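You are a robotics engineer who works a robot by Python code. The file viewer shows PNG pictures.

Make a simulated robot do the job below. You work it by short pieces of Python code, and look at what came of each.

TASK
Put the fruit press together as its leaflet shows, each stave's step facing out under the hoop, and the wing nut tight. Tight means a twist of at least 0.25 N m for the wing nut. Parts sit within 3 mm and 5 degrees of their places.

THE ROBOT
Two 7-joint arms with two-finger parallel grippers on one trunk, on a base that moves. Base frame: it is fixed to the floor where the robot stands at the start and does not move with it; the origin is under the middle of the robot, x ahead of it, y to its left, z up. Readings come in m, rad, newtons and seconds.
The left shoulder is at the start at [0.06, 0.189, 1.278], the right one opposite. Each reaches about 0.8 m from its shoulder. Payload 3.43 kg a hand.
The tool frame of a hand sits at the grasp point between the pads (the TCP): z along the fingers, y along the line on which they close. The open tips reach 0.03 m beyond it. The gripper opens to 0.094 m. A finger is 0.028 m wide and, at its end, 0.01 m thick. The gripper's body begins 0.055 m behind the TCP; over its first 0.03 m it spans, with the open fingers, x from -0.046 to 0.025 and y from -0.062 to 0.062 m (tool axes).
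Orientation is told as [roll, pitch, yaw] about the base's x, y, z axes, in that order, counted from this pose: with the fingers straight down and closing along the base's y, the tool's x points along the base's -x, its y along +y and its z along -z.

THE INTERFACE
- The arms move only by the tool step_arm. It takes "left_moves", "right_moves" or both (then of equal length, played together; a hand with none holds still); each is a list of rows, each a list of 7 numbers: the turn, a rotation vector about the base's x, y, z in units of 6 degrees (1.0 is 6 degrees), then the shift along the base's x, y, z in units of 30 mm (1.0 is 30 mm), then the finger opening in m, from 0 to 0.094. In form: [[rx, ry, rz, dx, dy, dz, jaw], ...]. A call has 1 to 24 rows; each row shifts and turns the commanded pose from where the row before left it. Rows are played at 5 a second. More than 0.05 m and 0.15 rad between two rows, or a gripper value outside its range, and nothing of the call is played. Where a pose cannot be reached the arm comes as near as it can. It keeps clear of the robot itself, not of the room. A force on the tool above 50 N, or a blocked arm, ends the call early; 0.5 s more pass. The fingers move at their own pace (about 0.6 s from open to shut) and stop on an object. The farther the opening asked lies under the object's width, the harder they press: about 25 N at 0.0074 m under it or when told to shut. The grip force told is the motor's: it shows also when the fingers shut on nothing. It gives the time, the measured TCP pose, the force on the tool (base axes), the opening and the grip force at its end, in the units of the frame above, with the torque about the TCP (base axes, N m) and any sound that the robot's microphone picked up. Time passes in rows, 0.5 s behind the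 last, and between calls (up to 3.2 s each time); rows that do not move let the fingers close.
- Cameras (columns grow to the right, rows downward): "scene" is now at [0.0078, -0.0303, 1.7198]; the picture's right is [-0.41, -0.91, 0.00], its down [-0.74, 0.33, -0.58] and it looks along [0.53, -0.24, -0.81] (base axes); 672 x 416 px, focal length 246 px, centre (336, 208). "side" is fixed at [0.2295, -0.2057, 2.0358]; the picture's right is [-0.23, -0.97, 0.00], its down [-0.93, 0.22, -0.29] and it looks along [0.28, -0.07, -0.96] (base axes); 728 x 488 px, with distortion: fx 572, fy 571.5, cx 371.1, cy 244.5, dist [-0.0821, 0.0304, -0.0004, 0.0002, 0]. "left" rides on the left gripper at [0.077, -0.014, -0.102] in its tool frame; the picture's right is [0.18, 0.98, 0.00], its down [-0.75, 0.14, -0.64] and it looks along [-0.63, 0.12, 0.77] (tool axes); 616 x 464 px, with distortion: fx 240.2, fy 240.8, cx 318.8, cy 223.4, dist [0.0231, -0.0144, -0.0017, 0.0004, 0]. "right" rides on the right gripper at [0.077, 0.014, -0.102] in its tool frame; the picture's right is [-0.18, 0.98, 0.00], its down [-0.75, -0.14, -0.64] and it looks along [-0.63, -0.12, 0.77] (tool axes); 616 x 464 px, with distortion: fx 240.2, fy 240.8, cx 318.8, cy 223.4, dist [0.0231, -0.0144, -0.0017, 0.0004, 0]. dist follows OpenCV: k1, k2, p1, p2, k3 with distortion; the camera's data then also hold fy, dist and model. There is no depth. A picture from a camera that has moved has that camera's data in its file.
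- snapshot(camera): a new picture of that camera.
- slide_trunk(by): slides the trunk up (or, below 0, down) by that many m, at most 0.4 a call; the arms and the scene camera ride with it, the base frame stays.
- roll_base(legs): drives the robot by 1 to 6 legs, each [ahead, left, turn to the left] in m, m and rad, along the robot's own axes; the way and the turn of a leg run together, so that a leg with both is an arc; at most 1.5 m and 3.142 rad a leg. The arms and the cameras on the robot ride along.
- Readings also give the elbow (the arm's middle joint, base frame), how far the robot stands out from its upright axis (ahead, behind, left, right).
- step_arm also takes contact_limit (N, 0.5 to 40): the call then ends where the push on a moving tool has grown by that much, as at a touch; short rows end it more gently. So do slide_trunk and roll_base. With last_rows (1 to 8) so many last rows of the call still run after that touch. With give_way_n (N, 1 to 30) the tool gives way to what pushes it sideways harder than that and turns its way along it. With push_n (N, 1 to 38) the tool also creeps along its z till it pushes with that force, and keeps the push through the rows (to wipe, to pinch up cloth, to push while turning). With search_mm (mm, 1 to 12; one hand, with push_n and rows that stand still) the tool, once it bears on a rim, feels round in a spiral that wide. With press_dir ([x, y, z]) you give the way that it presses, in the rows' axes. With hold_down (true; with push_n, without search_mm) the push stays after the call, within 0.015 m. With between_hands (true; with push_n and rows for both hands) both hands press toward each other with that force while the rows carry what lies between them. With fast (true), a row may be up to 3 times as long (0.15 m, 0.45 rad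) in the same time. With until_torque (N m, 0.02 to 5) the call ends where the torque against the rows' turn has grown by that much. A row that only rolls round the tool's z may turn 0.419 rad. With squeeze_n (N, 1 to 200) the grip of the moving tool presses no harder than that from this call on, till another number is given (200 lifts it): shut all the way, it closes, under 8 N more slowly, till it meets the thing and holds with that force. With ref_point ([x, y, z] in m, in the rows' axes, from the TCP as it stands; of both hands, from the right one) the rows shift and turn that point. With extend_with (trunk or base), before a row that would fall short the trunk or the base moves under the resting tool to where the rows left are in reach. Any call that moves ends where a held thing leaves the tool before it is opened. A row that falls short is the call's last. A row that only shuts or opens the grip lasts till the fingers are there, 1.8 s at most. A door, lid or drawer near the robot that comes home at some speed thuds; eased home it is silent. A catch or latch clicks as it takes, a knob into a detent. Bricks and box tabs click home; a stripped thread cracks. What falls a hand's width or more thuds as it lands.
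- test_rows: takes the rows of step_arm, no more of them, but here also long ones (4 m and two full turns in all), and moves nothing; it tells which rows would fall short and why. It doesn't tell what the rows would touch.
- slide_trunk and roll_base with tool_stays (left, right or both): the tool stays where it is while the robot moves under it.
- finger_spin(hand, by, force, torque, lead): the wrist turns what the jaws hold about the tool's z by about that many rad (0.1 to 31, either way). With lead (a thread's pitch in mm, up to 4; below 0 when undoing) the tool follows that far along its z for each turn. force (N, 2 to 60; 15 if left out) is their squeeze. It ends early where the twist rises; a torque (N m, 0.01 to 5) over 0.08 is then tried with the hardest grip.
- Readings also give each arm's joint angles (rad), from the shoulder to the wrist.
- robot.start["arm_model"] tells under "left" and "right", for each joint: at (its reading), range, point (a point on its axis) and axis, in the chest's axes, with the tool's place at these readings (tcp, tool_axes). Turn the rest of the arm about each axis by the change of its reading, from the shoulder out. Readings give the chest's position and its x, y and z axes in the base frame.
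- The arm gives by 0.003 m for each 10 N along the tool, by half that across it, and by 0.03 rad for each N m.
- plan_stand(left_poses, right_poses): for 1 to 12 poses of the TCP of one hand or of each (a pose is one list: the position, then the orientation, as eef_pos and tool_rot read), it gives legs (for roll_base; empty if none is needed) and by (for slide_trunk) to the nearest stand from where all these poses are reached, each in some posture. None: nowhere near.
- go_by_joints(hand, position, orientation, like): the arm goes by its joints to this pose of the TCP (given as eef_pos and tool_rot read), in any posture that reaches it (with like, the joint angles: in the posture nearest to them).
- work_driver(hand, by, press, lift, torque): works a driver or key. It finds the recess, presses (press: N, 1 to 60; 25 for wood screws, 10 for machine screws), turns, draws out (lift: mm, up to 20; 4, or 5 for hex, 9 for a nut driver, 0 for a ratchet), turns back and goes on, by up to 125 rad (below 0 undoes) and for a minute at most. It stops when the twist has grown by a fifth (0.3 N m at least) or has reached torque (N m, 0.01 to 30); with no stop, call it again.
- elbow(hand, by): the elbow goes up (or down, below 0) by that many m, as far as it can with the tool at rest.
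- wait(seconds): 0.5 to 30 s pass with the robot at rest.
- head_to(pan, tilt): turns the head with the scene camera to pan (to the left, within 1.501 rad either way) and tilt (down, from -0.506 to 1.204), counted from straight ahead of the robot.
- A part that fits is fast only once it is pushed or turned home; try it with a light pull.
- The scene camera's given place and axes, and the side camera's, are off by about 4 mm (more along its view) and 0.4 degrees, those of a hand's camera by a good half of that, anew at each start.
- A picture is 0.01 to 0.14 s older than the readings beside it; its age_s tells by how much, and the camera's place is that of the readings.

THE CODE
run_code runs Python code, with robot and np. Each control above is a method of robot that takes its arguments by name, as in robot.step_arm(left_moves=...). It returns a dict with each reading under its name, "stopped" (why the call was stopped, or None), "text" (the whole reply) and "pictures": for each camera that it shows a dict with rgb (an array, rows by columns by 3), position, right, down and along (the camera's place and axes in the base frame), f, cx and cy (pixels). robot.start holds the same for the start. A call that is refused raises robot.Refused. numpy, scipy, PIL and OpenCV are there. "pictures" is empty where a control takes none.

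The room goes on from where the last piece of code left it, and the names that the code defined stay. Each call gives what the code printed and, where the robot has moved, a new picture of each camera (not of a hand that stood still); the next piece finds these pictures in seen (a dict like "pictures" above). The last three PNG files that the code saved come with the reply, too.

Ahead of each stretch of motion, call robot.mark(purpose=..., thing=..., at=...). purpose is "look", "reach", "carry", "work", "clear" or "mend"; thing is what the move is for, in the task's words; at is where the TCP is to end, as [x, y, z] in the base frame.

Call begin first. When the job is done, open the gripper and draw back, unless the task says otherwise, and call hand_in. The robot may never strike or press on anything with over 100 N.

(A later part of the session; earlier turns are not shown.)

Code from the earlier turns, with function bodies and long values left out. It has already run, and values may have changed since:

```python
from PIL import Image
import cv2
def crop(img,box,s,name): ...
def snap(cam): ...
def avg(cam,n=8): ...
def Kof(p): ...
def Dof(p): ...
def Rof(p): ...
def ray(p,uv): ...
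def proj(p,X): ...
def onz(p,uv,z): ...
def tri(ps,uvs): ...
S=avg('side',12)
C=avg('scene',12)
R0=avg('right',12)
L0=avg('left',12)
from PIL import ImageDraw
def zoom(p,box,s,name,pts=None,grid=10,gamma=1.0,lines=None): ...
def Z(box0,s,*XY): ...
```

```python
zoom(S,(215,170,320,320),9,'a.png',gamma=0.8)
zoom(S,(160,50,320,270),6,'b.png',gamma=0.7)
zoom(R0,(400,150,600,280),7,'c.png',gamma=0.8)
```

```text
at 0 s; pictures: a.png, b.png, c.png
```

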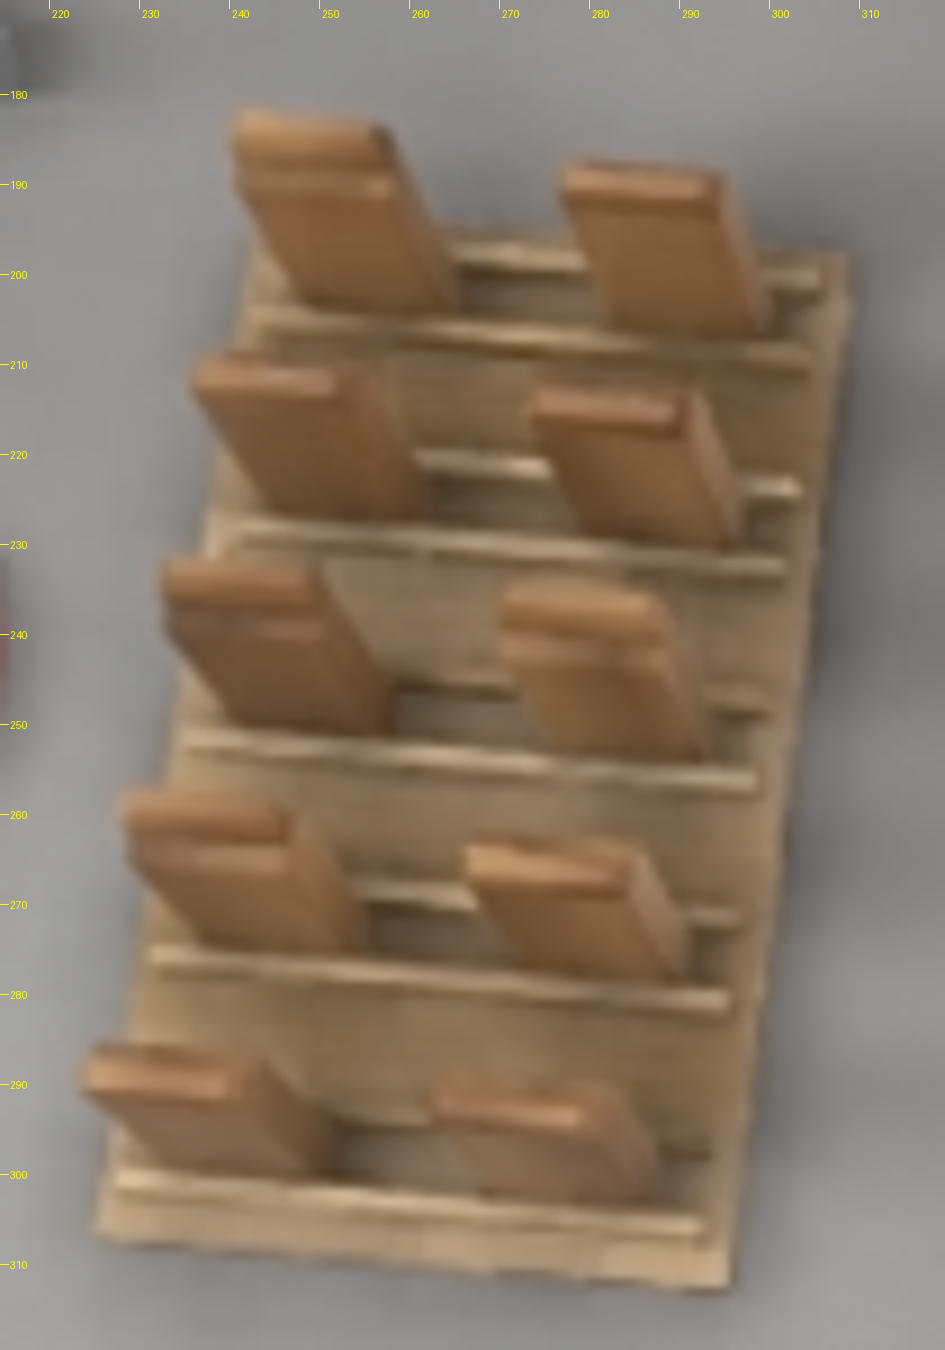

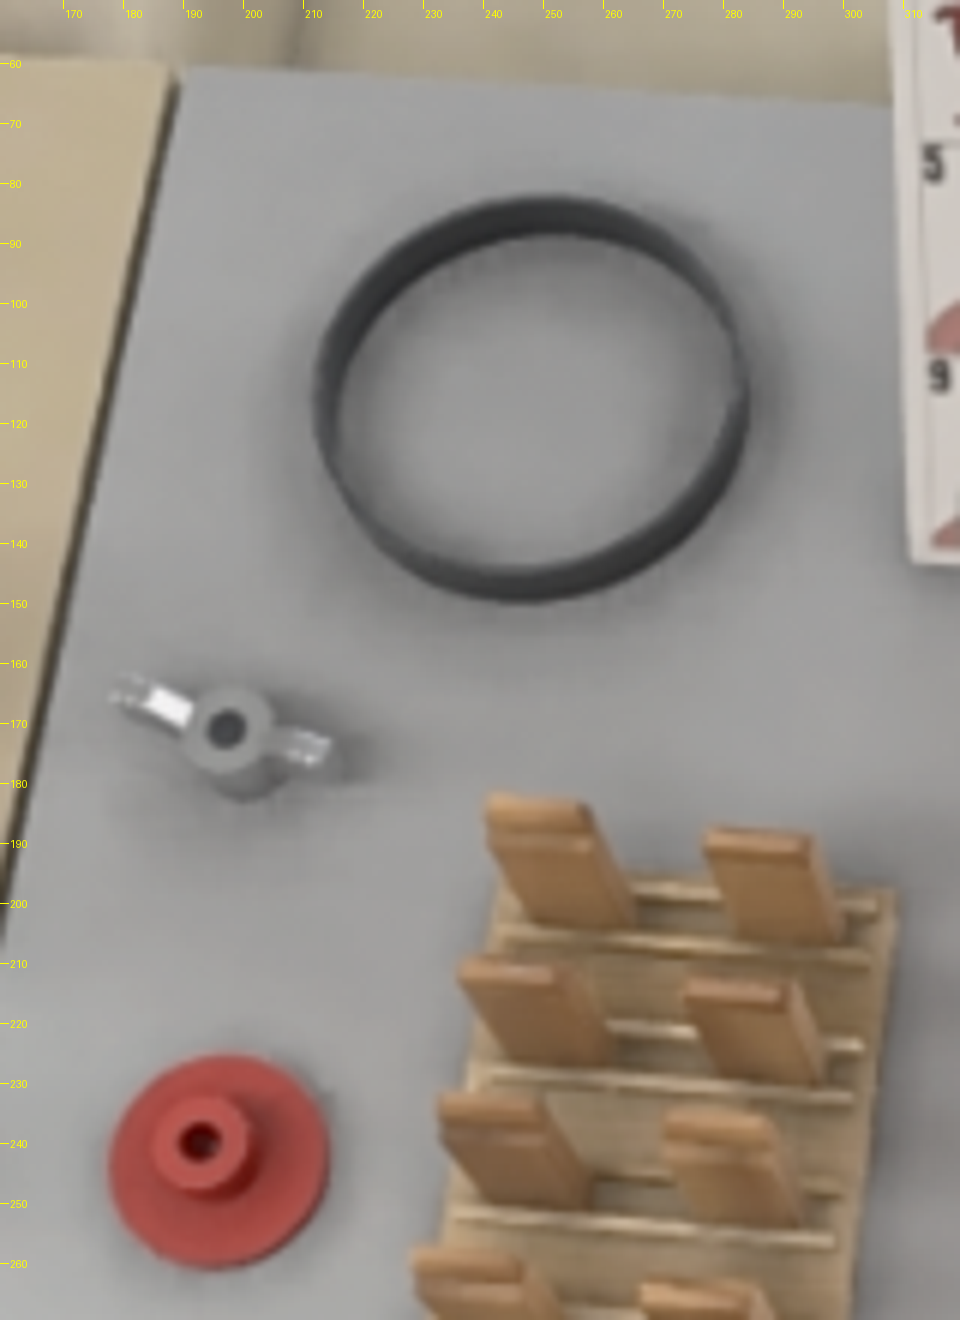

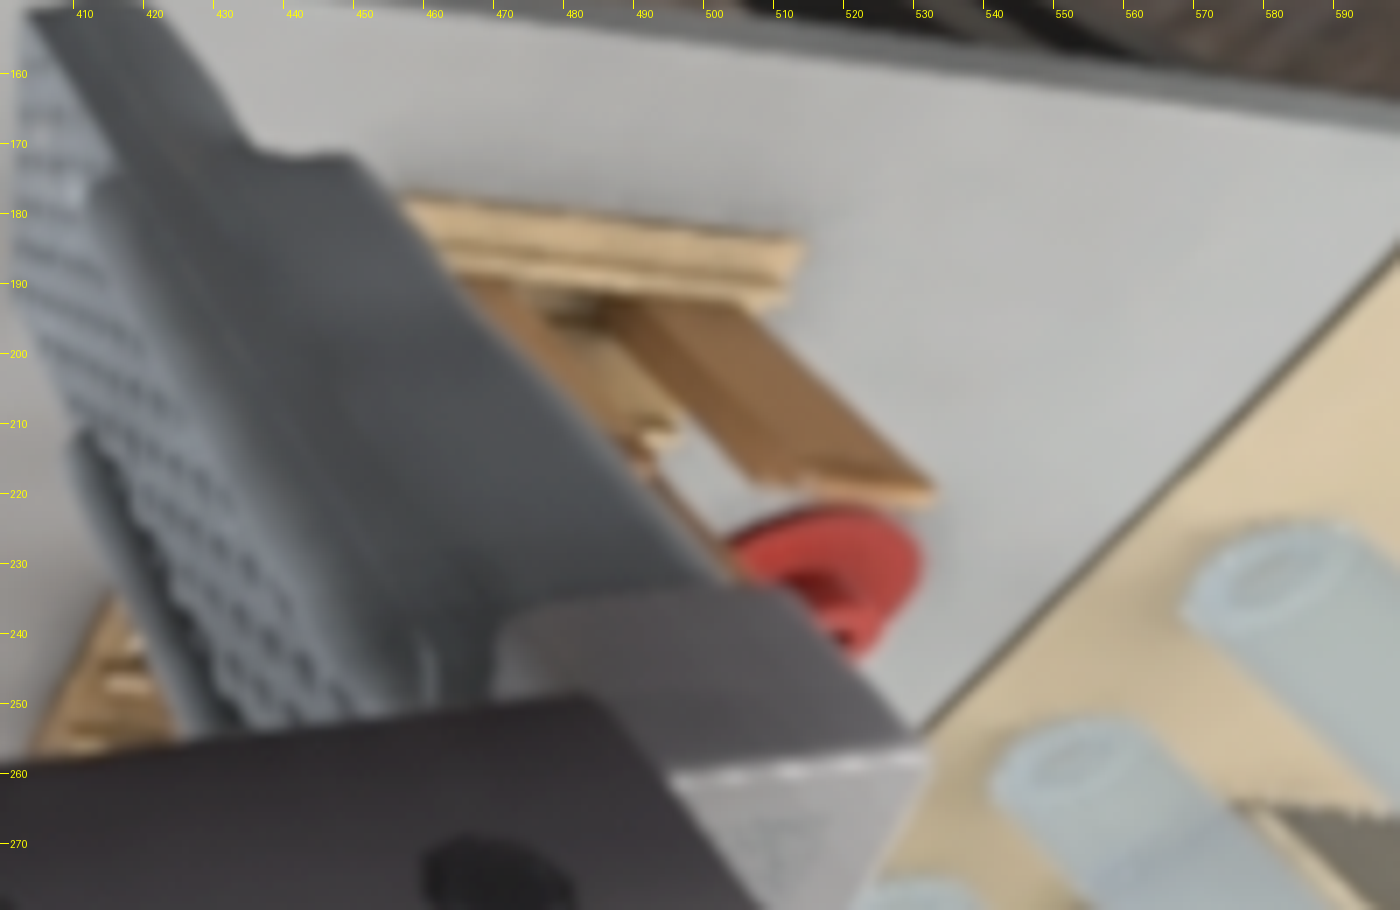

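```python
from scipy.optimize import least_squares
from scipy.spatial.transform import Rotation as Rot
np.set_printoptions(precision=4,suppress=True,linewidth=160)
obs=[]
def add(cam,box,s,**kw):
    for k,v in kw.items(): obs.append((cam,k,Z(box,s,v)[0]))
add('S',(335,255),6,AFL=(54,243),AFR=(304,224),ANR=(312,299),ANL=(61,319),BFL=(448,343),BFR=(701,363),BNR=(696,440),BNL=(443,421),CNR=(1086,446),CNL=(1007,463),wash=(1233,433),tc=(1393,634))
add('S',(320,150),9,top=(745,333),b2=(1228,738),b1=(395,1118))
add('S',(160,50),6,disk=(201,1142),nut=(227,729))
add('S',(215,170),9,rackNR=(731,1284),rackNL=(97,1232))
add('R',(140,100),5,BNR=(748,296),BNL=(976,320),BFL=(965,385),BFR=(746,361),ANR=(1072,423),ANL=(1292,415),AFL=(1283,473),AFR=(1073,481),CNR=(388,273),CNL=(461,262),wash=(258,261),b1=(1153,541),b2=(722,679),tc=(56,58))
add('R',(400,150),7,disk=(840,637),rackNL=(806,243))
add('L',(0,80),5,ANR=(116,103),ANL=(380,178),AFL=(392,247),AFR=(138,170),b1=(337,300),disk=(1181,729),rackNR=(708,260))
add('C',(200,95),6,AFL=(750,830),AFR=(874,798),ANR=(885,823),ANL=(757,856),BFL=(957,838),BNL=(962,868),disk=(251,754),nut=(250,579),top=(874,415),b1=(799,766),b2=(1036,624),rackNR=(606,908),rackNL=(378,932))
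cams={'S':S,'C':C,'R':R0,'L':L0}
def adj(p,x):
    q=dict(p); Rm=Rot.from_rotvec(x[3:6]).as_matrix()
    q['position']=p['position']+x[:3]
    for k in('right','down','along'): q[k]=Rm@p[k]
    return q
names=sorted({o[1] for o in obs})
X0=np.array([tri([cams[o[0]] for o in obs if o[1]==n],[o[2] for o in obs if o[1]==n])[0] for n in names])
sig={'S':(.004,.007),'C':(.004,.007),'R':(.0022,.004),'L':(.0022,.004)}
def res(x):
    cs={k:adj(cams[k],x[6*i:6*i+6]) for i,k in enumerate(cams)}
    X=x[24:].reshape(-1,3);r=[]
    for c,n,uv in obs: r+=list((proj(cs[c],X[names.index(n)])[0]-uv)/.4)
    for i,k in enumerate(cams): r+=list(x[6*i:6*i+3]/sig[k][0])+list(x[6*i+3:6*i+6]/sig[k][1])
    return np.array(r)
sol=least_squares(res,np.r_[np.zeros(24),X0.ravel()],loss='soft_l1')
print(np.sqrt(np.mean(sol.fun**2)));print(sol.x[:24].reshape(4,6))
PT=dict(zip(names,sol.x[24:].reshape(-1,3)))
for k,v in PT.items():print(k,v)
Sa=adj(S,sol.x[:6]);Ca=adj(C,sol.x[6:12]);Ra=adj(R0,sol.x[12:18]);La=adj(L0,sol.x[18:24])
zt=PT['tc'][2]
print('table',onz(Sa,[(567,360),(139,324),(189,61),(562,87)],zt))
print('hoop',onz(Sa,[(247.5,113),(212,113),(284,113)],zt+.02))
print('halves',onz(Sa,Z((480,115),7,(93,737),(512,800),(140,1138),(573,1143),(322,583),(350,942)),zt+.012))
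print('far block',onz(Sa,Z((480,115),7,(263,87),(344,103),(298,333),(217,316)),PT['AFL'][2]))
```

```text
0.5684647564915202
[[ 0.0005  0.002  -0.0005  0.0033 -0.0002  0.0055]
 [-0.0027 -0.0009  0.0003 -0.0015  0.0033 -0.0025]
 [ 0.0009 -0.0002 -0.0008  0.0006  0.0009 -0.004 ]
 [-0.0003 -0.0001  0.0009 -0.0018 -0.001   0.0009]]
AFL [ 0.4891 -0.1992  0.8288]
AFR [ 0.4757 -0.2881  0.8278]
ANL [ 0.4628 -0.1953  0.8257]
ANR [ 0.4499 -0.2852  0.8256]
BFL [ 0.4228 -0.3276  0.8255]
BFR [ 0.3951 -0.4133  0.8263]
BNL [ 0.3963 -0.3191  0.8245]
BNR [ 0.3691 -0.4051  0.8247]
CNL [ 0.336  -0.5106  0.8228]
CNR [ 0.3352 -0.5401  0.8225]
b1 [ 0.5306 -0.2531  0.8073]
b2 [ 0.5794 -0.4785  0.8054]
disk [0.685  0.1016 0.8326]
nut [0.8527 0.07   0.8261]
rackNL [0.5273 0.0583 0.8077]
rackNR [ 0.4806 -0.0894  0.8083]
tc [ 0.2463 -0.637   0.7936]
top [ 0.6217 -0.3513  1.0401]
wash [ 0.3287 -0.6002  0.8008]
table [[ 0.2465 -0.6378  0.7936]
 [ 0.5343  0.2565  0.7936]
 [ 1.1811  0.0582  0.7936]
 [ 0.8906 -0.8449  0.7936]]
hoop [[ 0.9831 -0.0673  0.8136]
 [ 1.0038  0.0172  0.8136]
 [ 0.9622 -0.1537  0.8136]]
halves [[ 0.5876 -0.5678  0.8056]
 [ 0.5357 -0.6956  0.8056]
 [ 0.4551 -0.5439  0.8056]
 [ 0.4217 -0.6785  0.8056]
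 [ 0.6222 -0.6577  0.8056]
 [ 0.5017 -0.6289  0.8056]]
far block [[ 0.7915 -0.685   0.8288]
 [ 0.7797 -0.7102  0.8288]
 [ 0.7016 -0.6686  0.8288]
 [ 0.7135 -0.6441  0.8288]]
at 0 s; pictures: none, as the robot has not moved
```

```python
TH=np.arctan2(*( (np.array([0.5343,0.2565])-np.array([0.2465,-0.6378]))[::-1]))-np.pi/2
U=np.array([np.cos(TH),np.sin(TH),0]);V=np.array([-np.sin(TH),np.cos(TH),0]);W=np.array([0,0,1.])
RT=np.c_[U,V,W]
def toT(X): return np.array(X)@RT
def frT(X): return np.array(X,float)@RT.T
print(np.degrees(TH))
for k in('top','disk','nut','wash','tc','rackNL','rackNR'):print(k,toT(PT[k]))
# leaflet
for n,a,b in [('TL',(76,60),(530,98)),('TR',(1305,140),(1070,66)),('BL',(101,802),(576,476)),('BR',(1158,873),(1067,440))]:
    X,e=tri([Sa,Ca],[Z((295,10),6,a),Z((200,95),6,b)]);print(n,toT(X),e)
print('feet',toT(onz(Ra,[(260,70),(442,99),(460,100)],0)),toT(onz(Ca,[(268,306),(256,308)],0)))
print('base front',tri([Sa,Ra],[(366,429),(372,24)]),onz(Sa,[(366,429),(315,428),(256,455)],.25),onz(Ra,[(372,24),(420,13),(352,5)],.25))
print('chest',onz(Ca,[(370,292),(300,308),(230,350)],1.15))
AM=robot.start['arm_model']
def FK(h,q):
    m=AM[h];R=np.eye(3);t=np.zeros(3);pts=[];axs=[]
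    for i in range(7):
        a=np.array(m['axis'][i]);a=a/np.linalg.norm(a);p=np.array(m['point'][i])
        pts.append(R@p+t);axs.append(R@a)
        Ri=Rot.from_rotvec(a*(q[i]-m['at'][i])).as_matrix()
        t=R@(p-Ri@p)+t;R=R@Ri
    return R@np.array(m['tcp'])+t,R@np.array(m['tool_axes']).T,np.array(pts),np.array(axs)
def IK(h,p,R,q0,margin=.03):
    rg=np.array(AM[h]['range']);q0=np.clip(q0,rg[:,0]+margin+1e-3,rg[:,1]-margin-1e-3)
    def f(q):
        a,b,_,_=FK(h,q);return np.r_[(a-p),.2*Rot.from_matrix(b@R.T).as_rotvec(),1e-3*(q-q0)]
    s=least_squares(f,q0,bounds=(rg[:,0]+margin,rg[:,1]-margin))
    return s.x,np.linalg.norm(s.fun[:6])
R_0=np.diag([-1.,1,-1])
def RfromRPY(r): return Rot.from_euler('xyz',r).as_matrix()@R_0
def RPY(R): return Rot.from_matrix(R@R_0.T).as_euler('xyz')
def Rz(a): return Rot.from_rotvec([0,0,a]).as_matrix()
def Ry(a): return Rot.from_rotvec([0,a,0]).as_matrix()
def Rx(a): return Rot.from_rotvec([a,0,0]).as_matrix()
def ori(yawT,lean=0):
    # yaw in table frame (deg): direction that the camera looks; lean: fingers point ahead by that many deg
    return Rz(TH+np.radians(yawT))@Ry(-np.radians(lean))@R_0
def pose(pT,yaw,lean=0): return list(frT(pT))+list(RPY(ori(yaw,lean)))
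r=robot.plan_stand(left_poses=[pose([.87,.237,.83],0),pose([.79,.328,.83],0),pose([.775,-.17,1.05],0)]);print(r['text'])
r=robot.plan_stand(left_poses=[pose([.62,.306,.85],0),pose([.775,-.17,1.05],0)],right_poses=[pose([.88,-.416,.83],0,25),pose([.75,-.18,.93],90,25),pose([.76,-.46,.83],90,25)]);print(r['text'])
```

```text
-17.839003173295485
top [ 0.6994 -0.1439  1.0401]
disk [0.6209 0.3066 0.8326]
nut [0.7903 0.3279 0.8261]
wash [ 0.4968 -0.4706  0.8008]
tc [ 0.4296 -0.5309  0.7936]
rackNL [0.4841 0.2171 0.8077]
rackNR [0.4849 0.0621 0.8083]
TL [1.047  0.0753 1.0582] [np.float64(0.00023057769759012036), np.float64(0.00023057769759017653)]
TR [ 1.0551 -0.3468  1.0513] [np.float64(0.0002440717446844182), np.float64(0.00024407174468428283)]
BL [0.8922 0.0753 0.8048] [np.float64(0.0007903307075828557), np.float64(0.0007903307075828282)]
BR [ 0.9027 -0.3485  0.7901] [np.float64(0.0008476585936602921), np.float64(0.0008476585936601802)]
feet [[ 0.4646 -0.479   0.    ]
 [ 0.478   0.3794  0.    ]
 [ 0.4721  0.4666  0.    ]] [[0.4795 0.3714 0.    ]
 [0.4755 0.45   0.    ]]
base front (array([ 0.2067, -0.1802,  0.4934]), [np.float64(0.004487096554863943), np.float64(0.004487096554863944)]) [[ 0.1981 -0.1746  0.25  ]
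 [ 0.2351 -0.0262  0.25  ]
 [ 0.1975  0.1613  0.25  ]] [[ 0.2209 -0.1417  0.25  ]
 [ 0.2226  0.0091  0.25  ]
 [ 0.1632 -0.2008  0.25  ]]
chest [[ 0.1265 -0.1731  1.15  ]
 [ 0.1593 -0.0155  1.15  ]
 [ 0.141   0.1398  1.15  ]]
legs: [[0.375, -0.225, 0.0]]
by: -0.1
legs: [[0.3, -0.3, 0.0]]
by: 0.0
at 0 s; pictures: scene, side
```

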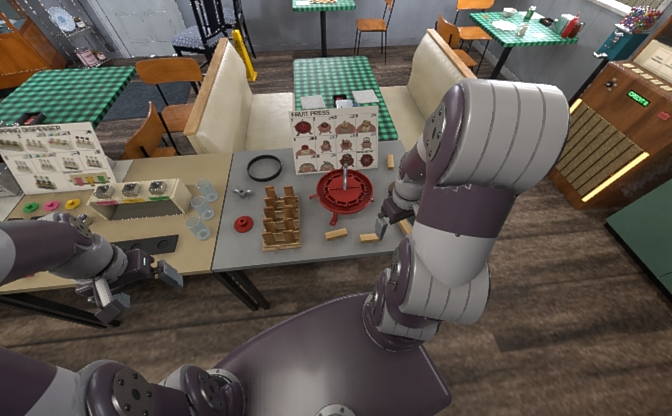

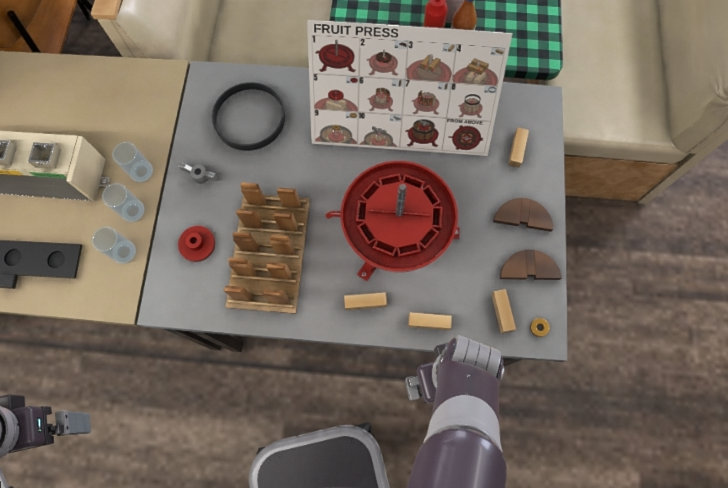

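```python
tgt=frT([.275,-.11,0])[:2]-np.array([.0015,-.0015])
a=TH; d=(Rz(-a/2)@np.r_[tgt,0])[:2]/(np.sin(a/2)/(a/2))
robot.mark(purpose='reach',thing='fruit press',at=list(frT([.275+.257,-.11-.324,1.166])))
st=robot.roll_base(legs=[[float(d[0]),float(d[1]),float(a)]])
print(st['text'])
print(toT(list(st['robot x, y, heading'][:2])+[0]))
```

```text
t: 2.5
left_eef_pos: [0.6011, -0.0446, 1.215]
left_tool_rot: [0.001, 0.002, -0.319]
left_contact_force: [0.3, 0.2, -1.0]
left_wrist_torque: [0.0, -0.02, 0.0]
left_gripper_width: 0.0941
left_grasp_force: 0.2
left_joint angles: [0.267, 0.012, 0.072, 2.293, 0.0, 0.763, -0.267]
left_elbow: [0.3893, -0.035, 1.5914]
right_eef_pos: [0.3647, -0.5784, 1.1661]
right_tool_rot: [0.003, 0.002, -0.314]
right_contact_force: [0.4, -0.1, -0.4]
right_wrist_torque: [-0.01, -0.02, 0.0]
right_gripper_width: 0.0939
right_grasp_force: 0.0
right_joint angles: [0.606, -0.065, 0.316, 2.321, 0.0, 0.571, -0.606]
right_elbow: [0.2578, -0.4393, 1.5824]
trunk travel left (down, up): [-0.85, 0.14]
robot x, y, heading: [0.2214, -0.1898, -0.312]
stands out: [0.364, 0.259, 0.319, 0.387]
chest position: [0.223, -0.1927, 1.2775]
chest axes: [[0.9502, -0.3116, -0.0013], [0.3116, 0.9502, 0.0008], [0.001, -0.0011, 1.0]]
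head pan, tilt: [-0.421, 0.951]
[ 0.2689 -0.1129  0.    ]
at 3 s; pictures: scene, right, left, side
```

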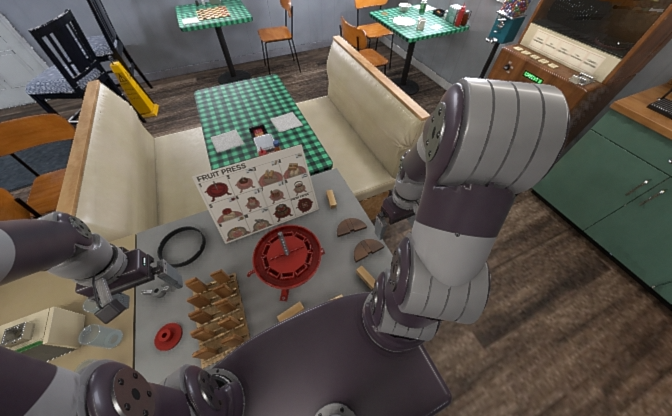

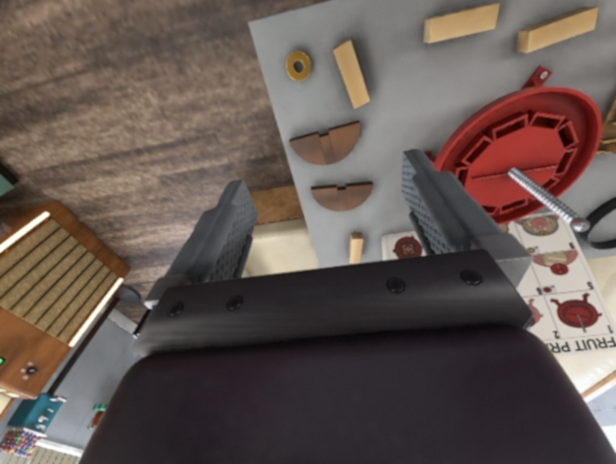

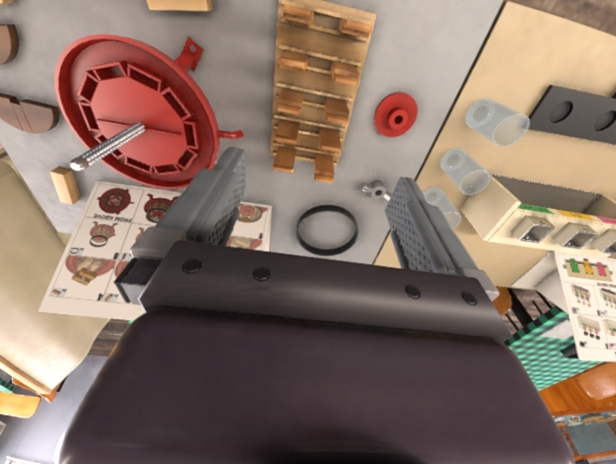

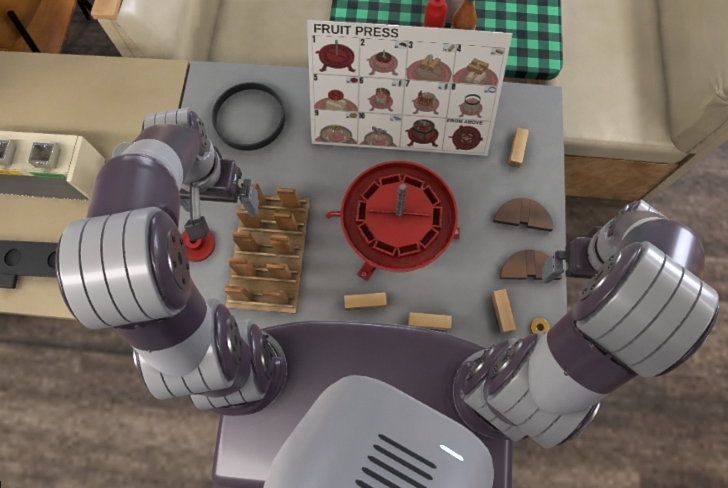

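```python
def grab(h,n=8):
    p=avg(h,n)
    p['hand']=h; p['tcp']=np.array(st[h+'_eef_pos']); p['Rt']=RfromRPY(st[h+'_tool_rot']); p['w']=st[h+'_gripper_width']
    return p
R1=grab('right');L1=grab('left');C1=avg('scene');S1=avg('side')
zoom(R1,(270,0,440,270),5,'a.png',gamma=.8)
zoom(R1,(410,0,616,250),5.5,'b.png',gamma=.8)
zoom(L1,(45,20,255,205),6.5,'c.png',gamma=.8)
for p in (R0,R1,L0,L1):
    if 'Rt' in p: print(p['Rt'].T@(p['position']-p['tcp']), (Rof(p)@p['Rt']).round(4))
```

```text
[ 0.0764  0.0142 -0.1023] [[-0.1868  0.9823  0.0023]
 [-0.7524 -0.1417 -0.6432]
 [-0.6317 -0.1219  0.7657]]
[ 0.0767 -0.0148 -0.101 ] [[ 0.1856  0.9827 -0.0003]
 [-0.7525  0.142  -0.6431]
 [-0.6318  0.1196  0.7659]]
at 3 s; pictures: a.png, b.png, c.png
```

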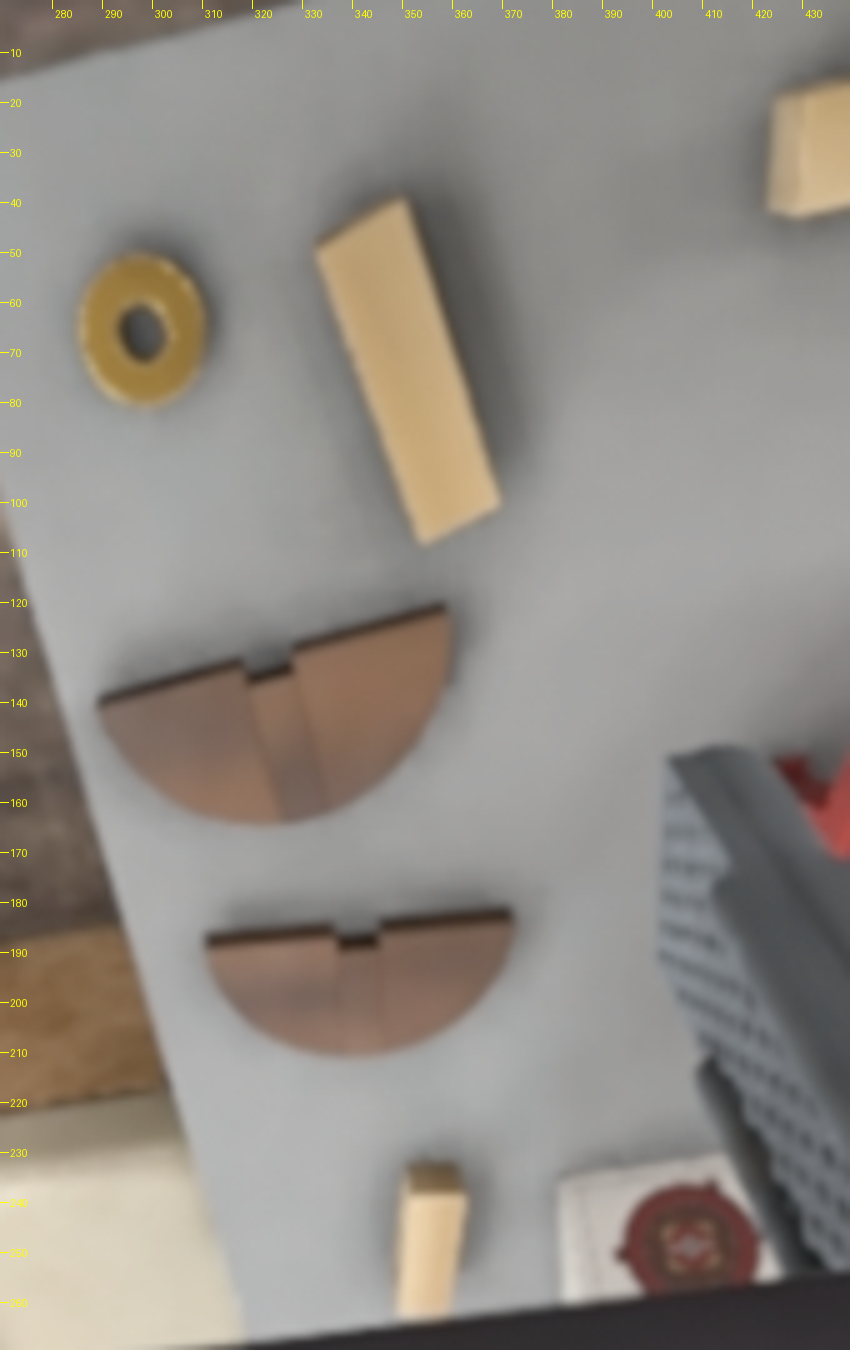

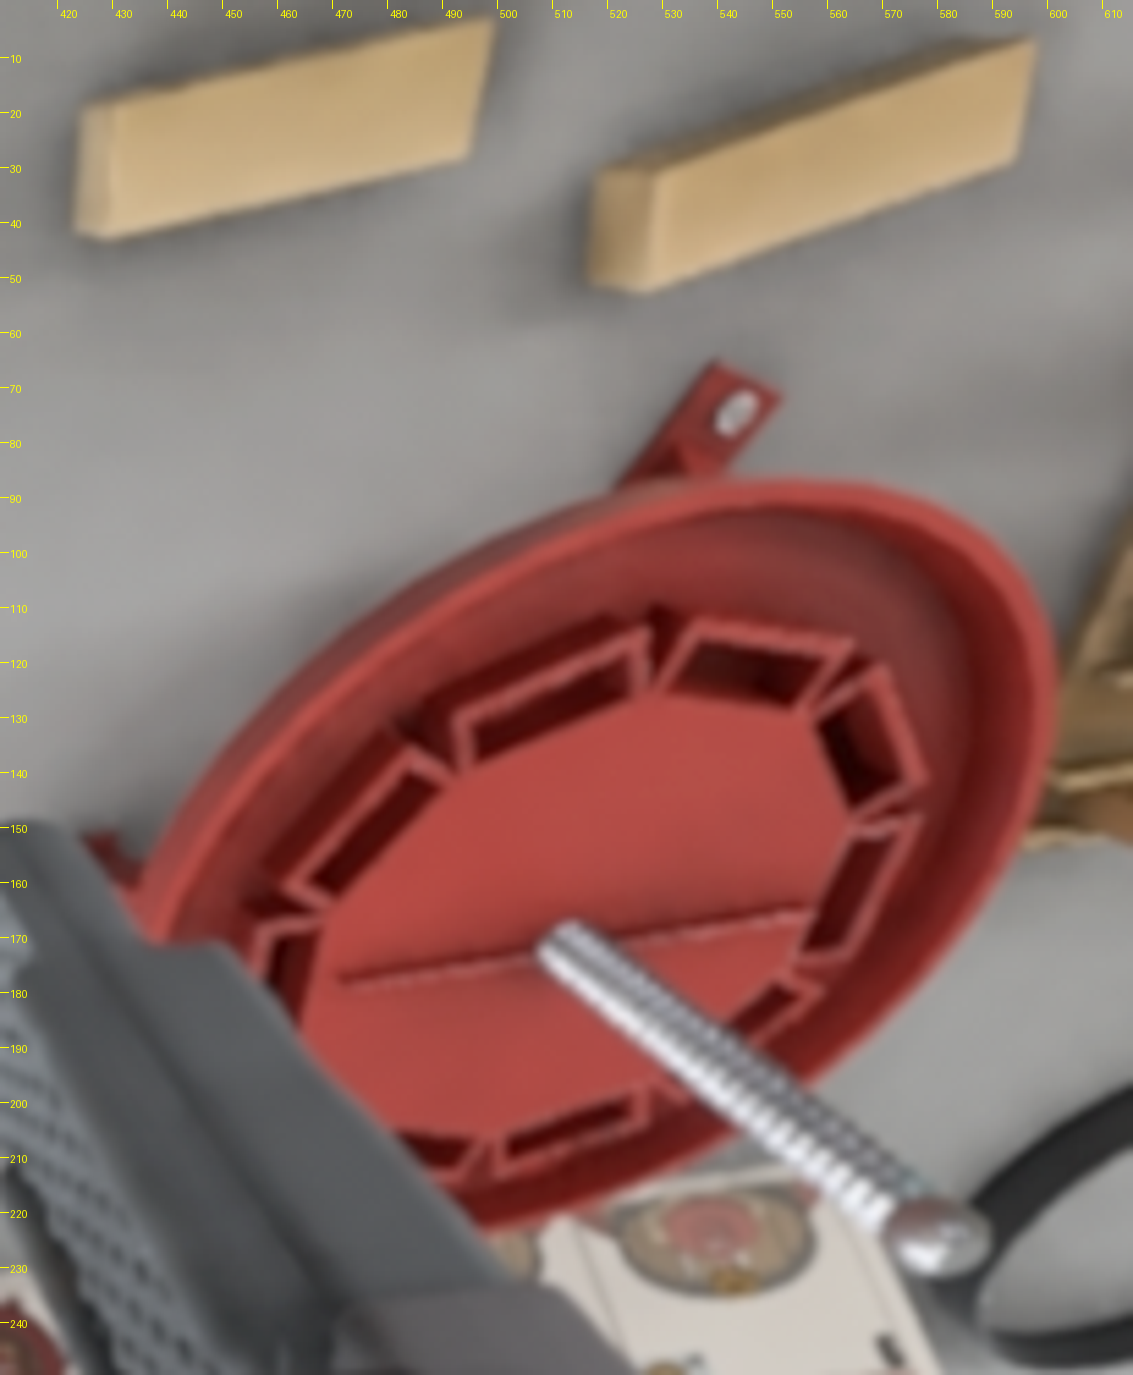

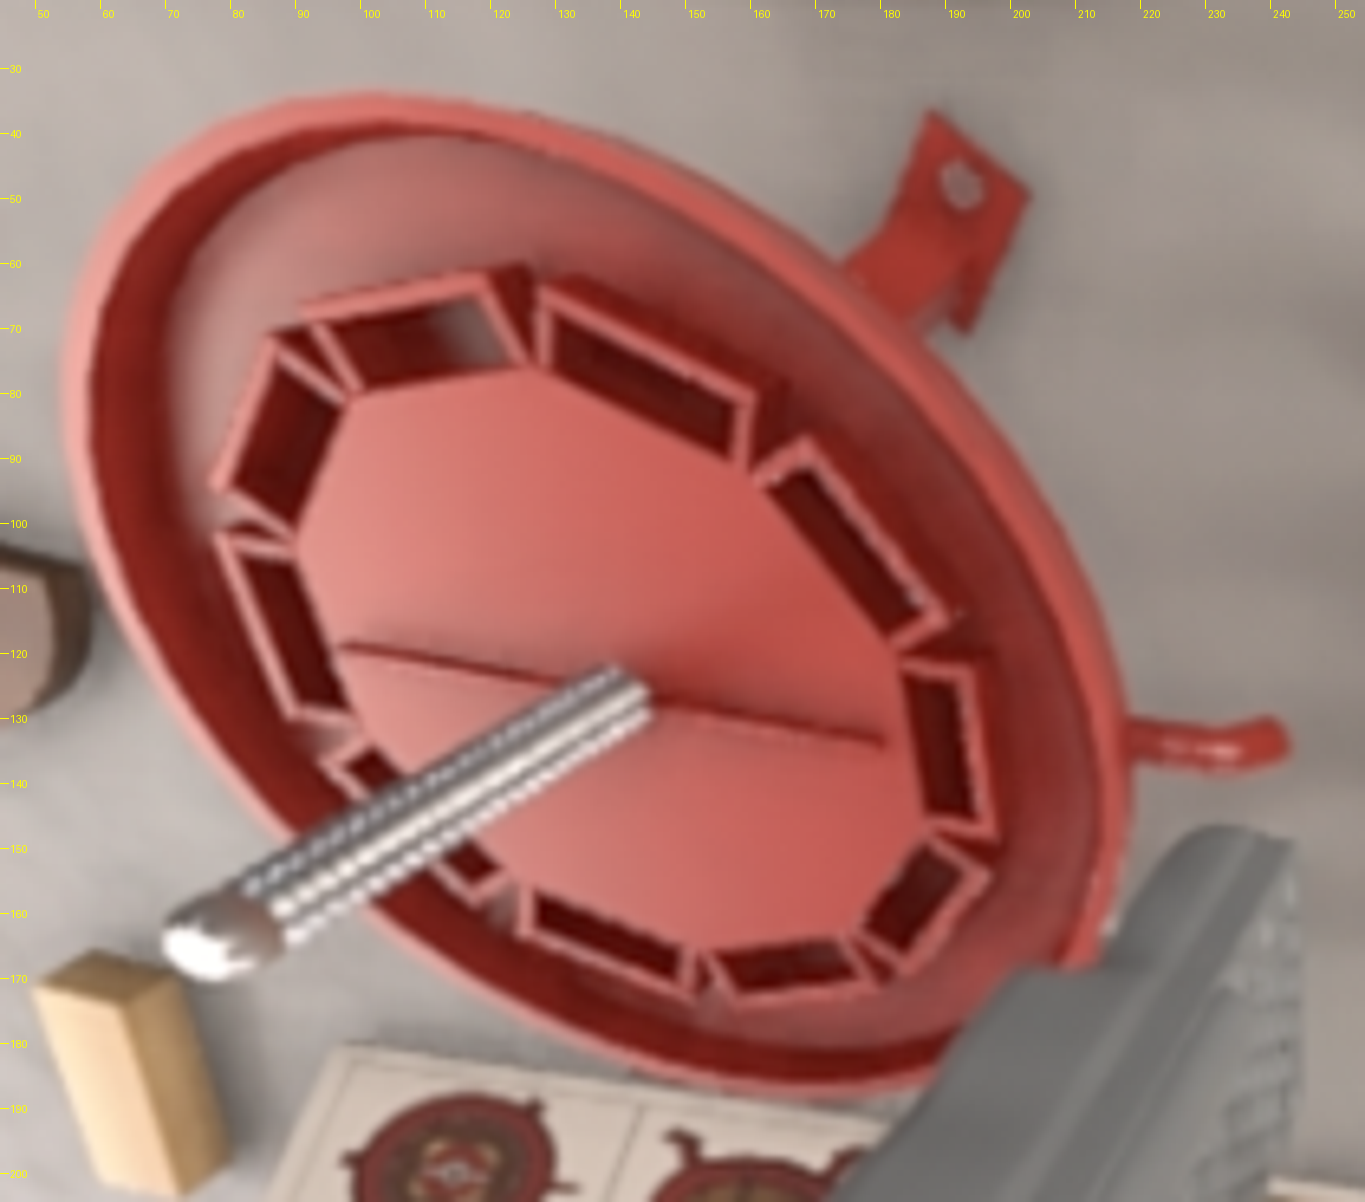

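```python
from scipy.ndimage import map_coordinates, gaussian_filter1d
def camT(p,kind):
    q=dict(p);q['kind']=kind
    for k in('position','right','down','along'):q[k]=toT(p[k])
    Rm=Rof(q);u_,_,vt=np.linalg.svd(Rm);Rm=u_@vt;q['right'],q['down'],q['along']=Rm
    if 'rgbf' not in q:q['rgbf']=q['rgb'].astype(float)
    if 'tcp' in p: q['tcp']=toT(p['tcp']);q['Rt']=RT.T@p['Rt']
    return q
VW={'S':camT(S,'side'),'C0':camT(C,'scene'),'R0':camT(R0,'right'),'L0':camT(L0,'left'),'R1':camT(R1,'right'),'L1':camT(L1,'left'),'C1':camT(C1,'scene')}
PR={}   # parameters
SG={}   # priors (mean, sigma)
for k,s in dict(side=(.004,.007),scene=(.004,.007),left=(.002,.004),right=(.002,.004)).items():
    PR['m_'+k]=np.zeros(6);SG['m_'+k]=(np.zeros(6),np.r_[[s[0]]*3,[s[1]]*3])
def addview(n,p=None):
    if p is not None: VW[n]=p
    PR['v_'+n]=np.zeros(6);SG['v_'+n]=(np.zeros(6),np.r_[[.0003]*3,[.0007]*3])
for n in VW:addview(n)
def cam(n,pr=None):
    pr=pr or PR;p=VW[n];x=pr['m_'+p['kind']]+pr['v_'+n];Rm=Rof(p)
    q=dict(p);q['position']=p['position']+x[:3]@Rm
    q['right'],q['down'],q['along']=Rot.from_rotvec(x[3:]).as_matrix().T@Rm
    return q
def measure(c,P3,T3,rng,pol=0,minG=4):
    uv=proj(c,P3);t=proj(c,P3+1e-4*T3)-uv;t/=np.linalg.norm(t,axis=1,keepdims=True)+1e-12;n=np.c_[-t[:,1],t[:,0]]
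    s=np.arange(-rng-1.5,rng+1.51,.25);img=c['rgbf'];pf=0
    for o in(-.7,0,.7):
        xy=uv[:,None]+s[None,:,None]*n[:,None]+o*t[:,None]
        pf=pf+np.stack([map_coordinates(img[...,k],[xy[...,1],xy[...,0]],order=1,mode='nearest') for k in range(3)],-1)/3
    g=gaussian_filter1d(pf,2.0,axis=1,order=1,mode='nearest')*4
    G=np.linalg.norm(g,axis=2)
    if np.any(pol):
        sg=np.sign((np.sum((proj(c,P3+1e-4*pol)-uv)*n,1)))  # pol: 3D direction toward brighter side
        G=np.where(g.sum(2)*sg[:,None]>0,G,0)
    G2=G*np.exp(-.5*(s/(rng*1.2))**2)[None]; G2[:,np.abs(s)>rng]=0
    i=np.clip(G2.argmax(1),1,len(s)-2);ar=np.arange(len(i))
    for _ in range(3):
        i=np.clip(i+(G[ar,i+1]>G[ar,i])*1-(G[ar,i-1]>G[ar,i])*1,1,len(s)-2)
    a,b,cc=G[ar,i-1],G[ar,i],G[ar,i+1]
    off=s[i]+.25*np.clip(.5*(a-cc)/(a-2*b+cc-1e-9),-1,1)
    H,Wd=img.shape[:2]
    ok=(b>minG)&(np.abs(off)<rng)&(uv[:,0]>3)&(uv[:,0]<Wd-4)&(uv[:,1]>3)&(uv[:,1]<H-4)&(((P3-c['position'])@c['along'])>.01)
    if 'mask' in c: ok&=~c['mask'][np.clip(uv[:,1].round().astype(int),0,H-1),np.clip(uv[:,0].round().astype(int),0,Wd-1)]
    return uv+off[:,None]*n,n,ok
def seg(a,b,n=8,m=.12):
    a=np.array(a,float);b=np.array(b,float);t=np.linspace(m,1-m,n)[:,None];return a+t*(b-a),np.tile((b-a)/np.linalg.norm(b-a),(n,1))
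def circ(c,r,a0=0,a1=2*np.pi,n=40):
    a=a0+(np.arange(n)+.5)/n*(a1-a0);z=0*a
    return np.array(c)+r*np.c_[np.cos(a),np.sin(a),z],np.c_[-np.sin(a),np.cos(a),z]
def cat(L): return [np.concatenate(x) for x in zip(*L)]
# a model: f(pr,campos)->P,T,pol,vis
def m_sock(pr,cp):
    u,v,z,y,ri,ro,w=pr['press'];L=[]
    for k in range(10):
        a=y+np.pi/2+k*np.pi/5;e=np.array([np.cos(a),np.sin(a),0]);t=np.array([-e[1],e[0],0]);c=np.array([u,v,z])
        for A,B,o,n in[(c+ri*e-w*t,c+ri*e+w*t,-e,6),(c+ro*e-w*t,c+ro*e+w*t,e,6),(c+ri*e-w*t,c+ro*e-w*t,-t,2),(c+ri*e+w*t,c+ro*e+w*t,t,2)]:
            P_,T_=seg(A,B,n,.15 if n>2 else .38);L.append((P_,T_,np.tile(o,(n,1)),np.ones(n,bool)))
    return cat(L)
def box_edges(c,Rm,h,cp,n=8,inner=True):
    L=[]
    for ax in range(3):
        b,d=(ax+1)%3,(ax+2)%3
        for sb in(-1,1):
            for sd in(-1,1):
                m=c+sb*h[b]*Rm[:,b]+sd*h[d]*Rm[:,d];vv=(cp-m)/np.linalg.norm(cp-m)
                f1,f2=sb*vv@Rm[:,b],sd*vv@Rm[:,d]
                vis=(max(f1,f2)>.2)&((min(f1,f2)<-.0)|(inner&(min(f1,f2)>.2)))
                nn=n if h[ax]==max(h) else 3
                P_,T_=seg(m-h[ax]*Rm[:,ax],m+h[ax]*Rm[:,ax],nn,.12 if nn>3 else .25)
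                L.append((P_,T_,0*P_,np.full(nn,vis)))
    return cat(L)
def m_block(name):
    def f(pr,cp):
        u,v,y=pr[name][:3];l,w,h=pr['bdim'];z=pr[name][3] if len(pr[name])>3 else pr['zt'][0]
        return box_edges(np.array([u,v,z+h/2]),Rz(y),np.array([l,w,h])/2,cp)
    return f
def m_half(name):
    def f(pr,cp):
        u,v,y=pr[name][:3];R_,g,h,nw,nd=pr['hdim'];z=pr[name][3] if len(pr[name])>3 else pr['zt'][0]
        Rm=Rz(y);c=np.array([u,v,z+h]);e=Rm[:,0];t=Rm[:,1];L=[]
        P_,T_=circ(c,R_,y-1.45,y+1.45,30);nr=(P_-c)/R_;vv=cp-P_;vv/=np.linalg.norm(vv,axis=1,keepdims=True);fa=np.sum(nr*vv,1)
        L.append((P_,T_,0*P_,(fa<0)|(fa>.35)));L.append((P_-h*W,T_,0*P_,fa>.35))
        fa=-e@(cp-c)/np.linalg.norm(cp-c)
        for s in(-1,1):
            P_,T_=seg(c+g*e+s*nw*t,c+g*e+s*R_*t,8);L.append((P_,T_,np.tile(e,(8,1))*(fa>.25),np.full(8,(fa<0)|(fa>.25))));L.append((P_-h*W,T_,np.tile(-e,(8,1)),np.full(8,fa>.25)))
        return cat(L)
    return f
MOD={'sock':m_sock}
PR['press']=np.array([.6994,-.1439,.890,0,.072,.087,.019])
PR['zt']=np.array([.798]);PR['bdim']=np.array([.09,.027,.027]);PR['hdim']=np.array([.069,.002,.014,.009,.009]);SG['hdim']=(PR['hdim'].copy(),np.array([.01,.0005,.01,.001,.001]))
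def blk(a,b):
    a=toT(a);b=toT(b);m=(a+b)/2;return np.array([m[0],m[1],np.arctan2(*(b-a)[1::-1])])
PR['bA']=blk((PT['AFR']+PT['ANR'])/2,(PT['AFL']+PT['ANL'])/2);PR['bB']=blk((PT['BFR']+PT['BNR'])/2,(PT['BFL']+PT['BNL'])/2)
q=onz(Sa,Z((335,255),6,(953,217),(1026,204),(1086,446),(1007,463)),.825);PR['bC']=blk(q[2:].mean(0),q[:2].mean(0))
q=onz(Sa,Z((480,115),7,(263,87),(344,103),(298,333),(217,316)),.825);PR['bD']=blk(q[2:].mean(0),q[:2].mean(0))
q=onz(Sa,Z((480,115),7,(93,737),(512,800),(140,1138),(573,1143)),.812)
PR['h1']=blk(q[1],q[0])-[.002,0,np.pi/2];PR['h2']=blk(q[3],q[2])-[.002,0,np.pi/2]
for b in'ABCD':MOD['b'+b]=m_block('b'+b)
for b in('h1','h2'):MOD[b]=m_half(b)
ED={}  # (view,model)->measurements
PO=[]  # point observations (view,name,uv)
def meas(view,mod,rng,minG=4):
    c=cam(view);P_,T_,pol,vis=MOD[mod](PR,c['position']);uv,n,ok=measure(c,P_,T_,rng,pol,minG);ok&=vis
    ED[view,mod]=(np.where(ok)[0],uv[ok],n[ok])
def solve(free,keys=None,pts=None,sig=.35,verbose=True):
    keys=list(ED) if keys is None else keys; pts=PO if pts is None else pts
    sz=np.cumsum([0]+[len(PR[k]) for k in free])
    def un(x):
        pr=dict(PR);pr.update({k:x[sz[i]:sz[i+1]] for i,k in enumerate(free)});return pr
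    def f(x):
        pr=un(x);cs={};ms={};r=[]
        for v,m in keys:
            if v not in cs:cs[v]=cam(v,pr)
            ii,uv,n=ED[v,m]
            if len(ii)==0:continue
            key=(m,v) if getattr(MOD[m],'viewdep',False) else m
            if key not in ms: ms[key]=MOD[m](pr,cs[v]['position'])[0]
            e=np.sum((proj(cs[v],ms[key][ii])-uv)*n,1)/sig
            r.append(np.sign(e)*np.sqrt(2*np.log1p(e*e/2))*min(1,np.sqrt(25/len(ii))))
        for v,m,uv in pts:
            if v not in cs:cs[v]=cam(v,pr)
            e=(proj(cs[v],pr[m][:3])[0]-uv)/.5;r.append(np.sign(e)*np.sqrt(2*np.log1p(e*e/2)))
        for k in free:
            if k in SG:r.append((pr[k]-SG[k][0])/SG[k][1])
        return np.concatenate(r)
    x0=np.concatenate([PR[k] for k in free])
    s=least_squares(f,x0,x_scale=.001,max_nfev=25,ftol=1e-5)
    PR.update({k:v.copy() for k,v in un(s.x).items()})
    try: sd=np.sqrt(np.diag(np.linalg.pinv(s.jac.T@s.jac)))
    except: sd=0*x0
    if verbose:
        for i,k in enumerate(free):
            if not k.startswith('v_'):print(k,PR[k],'+-',sd[sz[i]:sz[i+1]])
def report(keys=None):
    for v,m in keys or ED:
        ii,uv,n=ED[v,m];c=cam(v)
        if len(ii):e=np.sum((proj(c,MOD[m](PR,c['position'])[0][ii])-uv)*n,1);print(v,m,len(ii),'%.2f'%np.median(np.abs(e)),end=' | ')
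    print()
def overlay(view,mods,box,s,name,gamma=.8,extra=None):
    c=cam(view);pts=[]
    for m in mods:
        P_,_,_,vis=MOD[m](PR,c['position']);pts+=list(proj(c,P_[vis]))
    if extra is not None: pts+=list(proj(c,extra))
    zoom(c,box,s,name,pts=pts,gamma=gamma,grid=20)
cm={'S':'S','C':'C0','R':'R0','L':'L0'}
for c_,n,uv in obs:
    if n in('top',):continue
    if n in('wash','tc','b1','b2','disk','nut','rackNR','rackNL'):
        PO.append((cm[c_],'p_'+n,uv));PR['p_'+n]=toT(PT[n])
PR['p_top']=toT(PT['top'])
PO+=[('S','p_top',Z((320,150),9,(745,335))[0]),('C0','p_top',Z((200,95),6,(874,417))[0]),('R1','p_top',Z((410,0),5.5,(938,1238))[0]),('L1','p_top',Z((45,20),6.5,(222,938))[0]),
 ('R1','p_b1',Z((410,0),5.5,(737,412))[0]),('L1','p_b1',Z((45,20),6.5,(962,184))[0]),('R1','p_wash',Z((270,0),5,(143,331))[0])]
free=[k for k in PR if k[:2] in('m_','v_','p_')]
solve(free)
overlay('R1',list(MOD),(270,0,616,270),4,'a.png');overlay('L1',list(MOD),(0,0,260,220),5,'b.png');overlay('S',list(MOD),(330,110,580,360),5,'c.png')
```

```text
m_side [-0.0013  0.0008 -0.0012  0.0007 -0.0045 -0.0048] +- [0.0032 0.0034 0.0026 0.0031 0.0029 0.003 ]
m_scene [ 0.0016  0.0012 -0.0005 -0.0022  0.0038 -0.0008] +- [0.0034 0.0035 0.003  0.0037 0.0035 0.0041]
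m_left [ 0.0001  0.0014 -0.0007  0.001   0.     -0.0035] +- [0.0017 0.0017 0.0017 0.0031 0.0029 0.0029]
m_right [-0.0012 -0.0007  0.0014 -0.0009 -0.0029 -0.0012] +- [0.0016 0.0016 0.0016 0.0029 0.0029 0.0025]
p_wash [ 0.4972 -0.4711  0.804 ] +- [0.0019 0.0017 0.0036]
p_tc [ 0.4303 -0.5313  0.7971] +- [0.0025 0.0033 0.0062]
p_b2 [ 0.6996 -0.2791  0.8051] +- [0.0032 0.0022 0.0047]
p_b1 [ 0.5852 -0.0793  0.8052] +- [0.0021 0.0019 0.0025]
p_disk [0.6225 0.3073 0.8303] +- [0.003  0.0026 0.0033]
p_nut [0.7927 0.3288 0.8231] +- [0.0056 0.0045 0.0095]
p_rackNR [0.4862 0.0618 0.8067] +- [0.0024 0.0021 0.0034]
p_rackNL [0.4852 0.2175 0.8039] +- [0.0025 0.0028 0.0039]
p_top [ 0.7011 -0.1449  1.0364] +- [0.0019 0.0018 0.0019]
at 3 s; pictures: a.png, b.png, c.png
```

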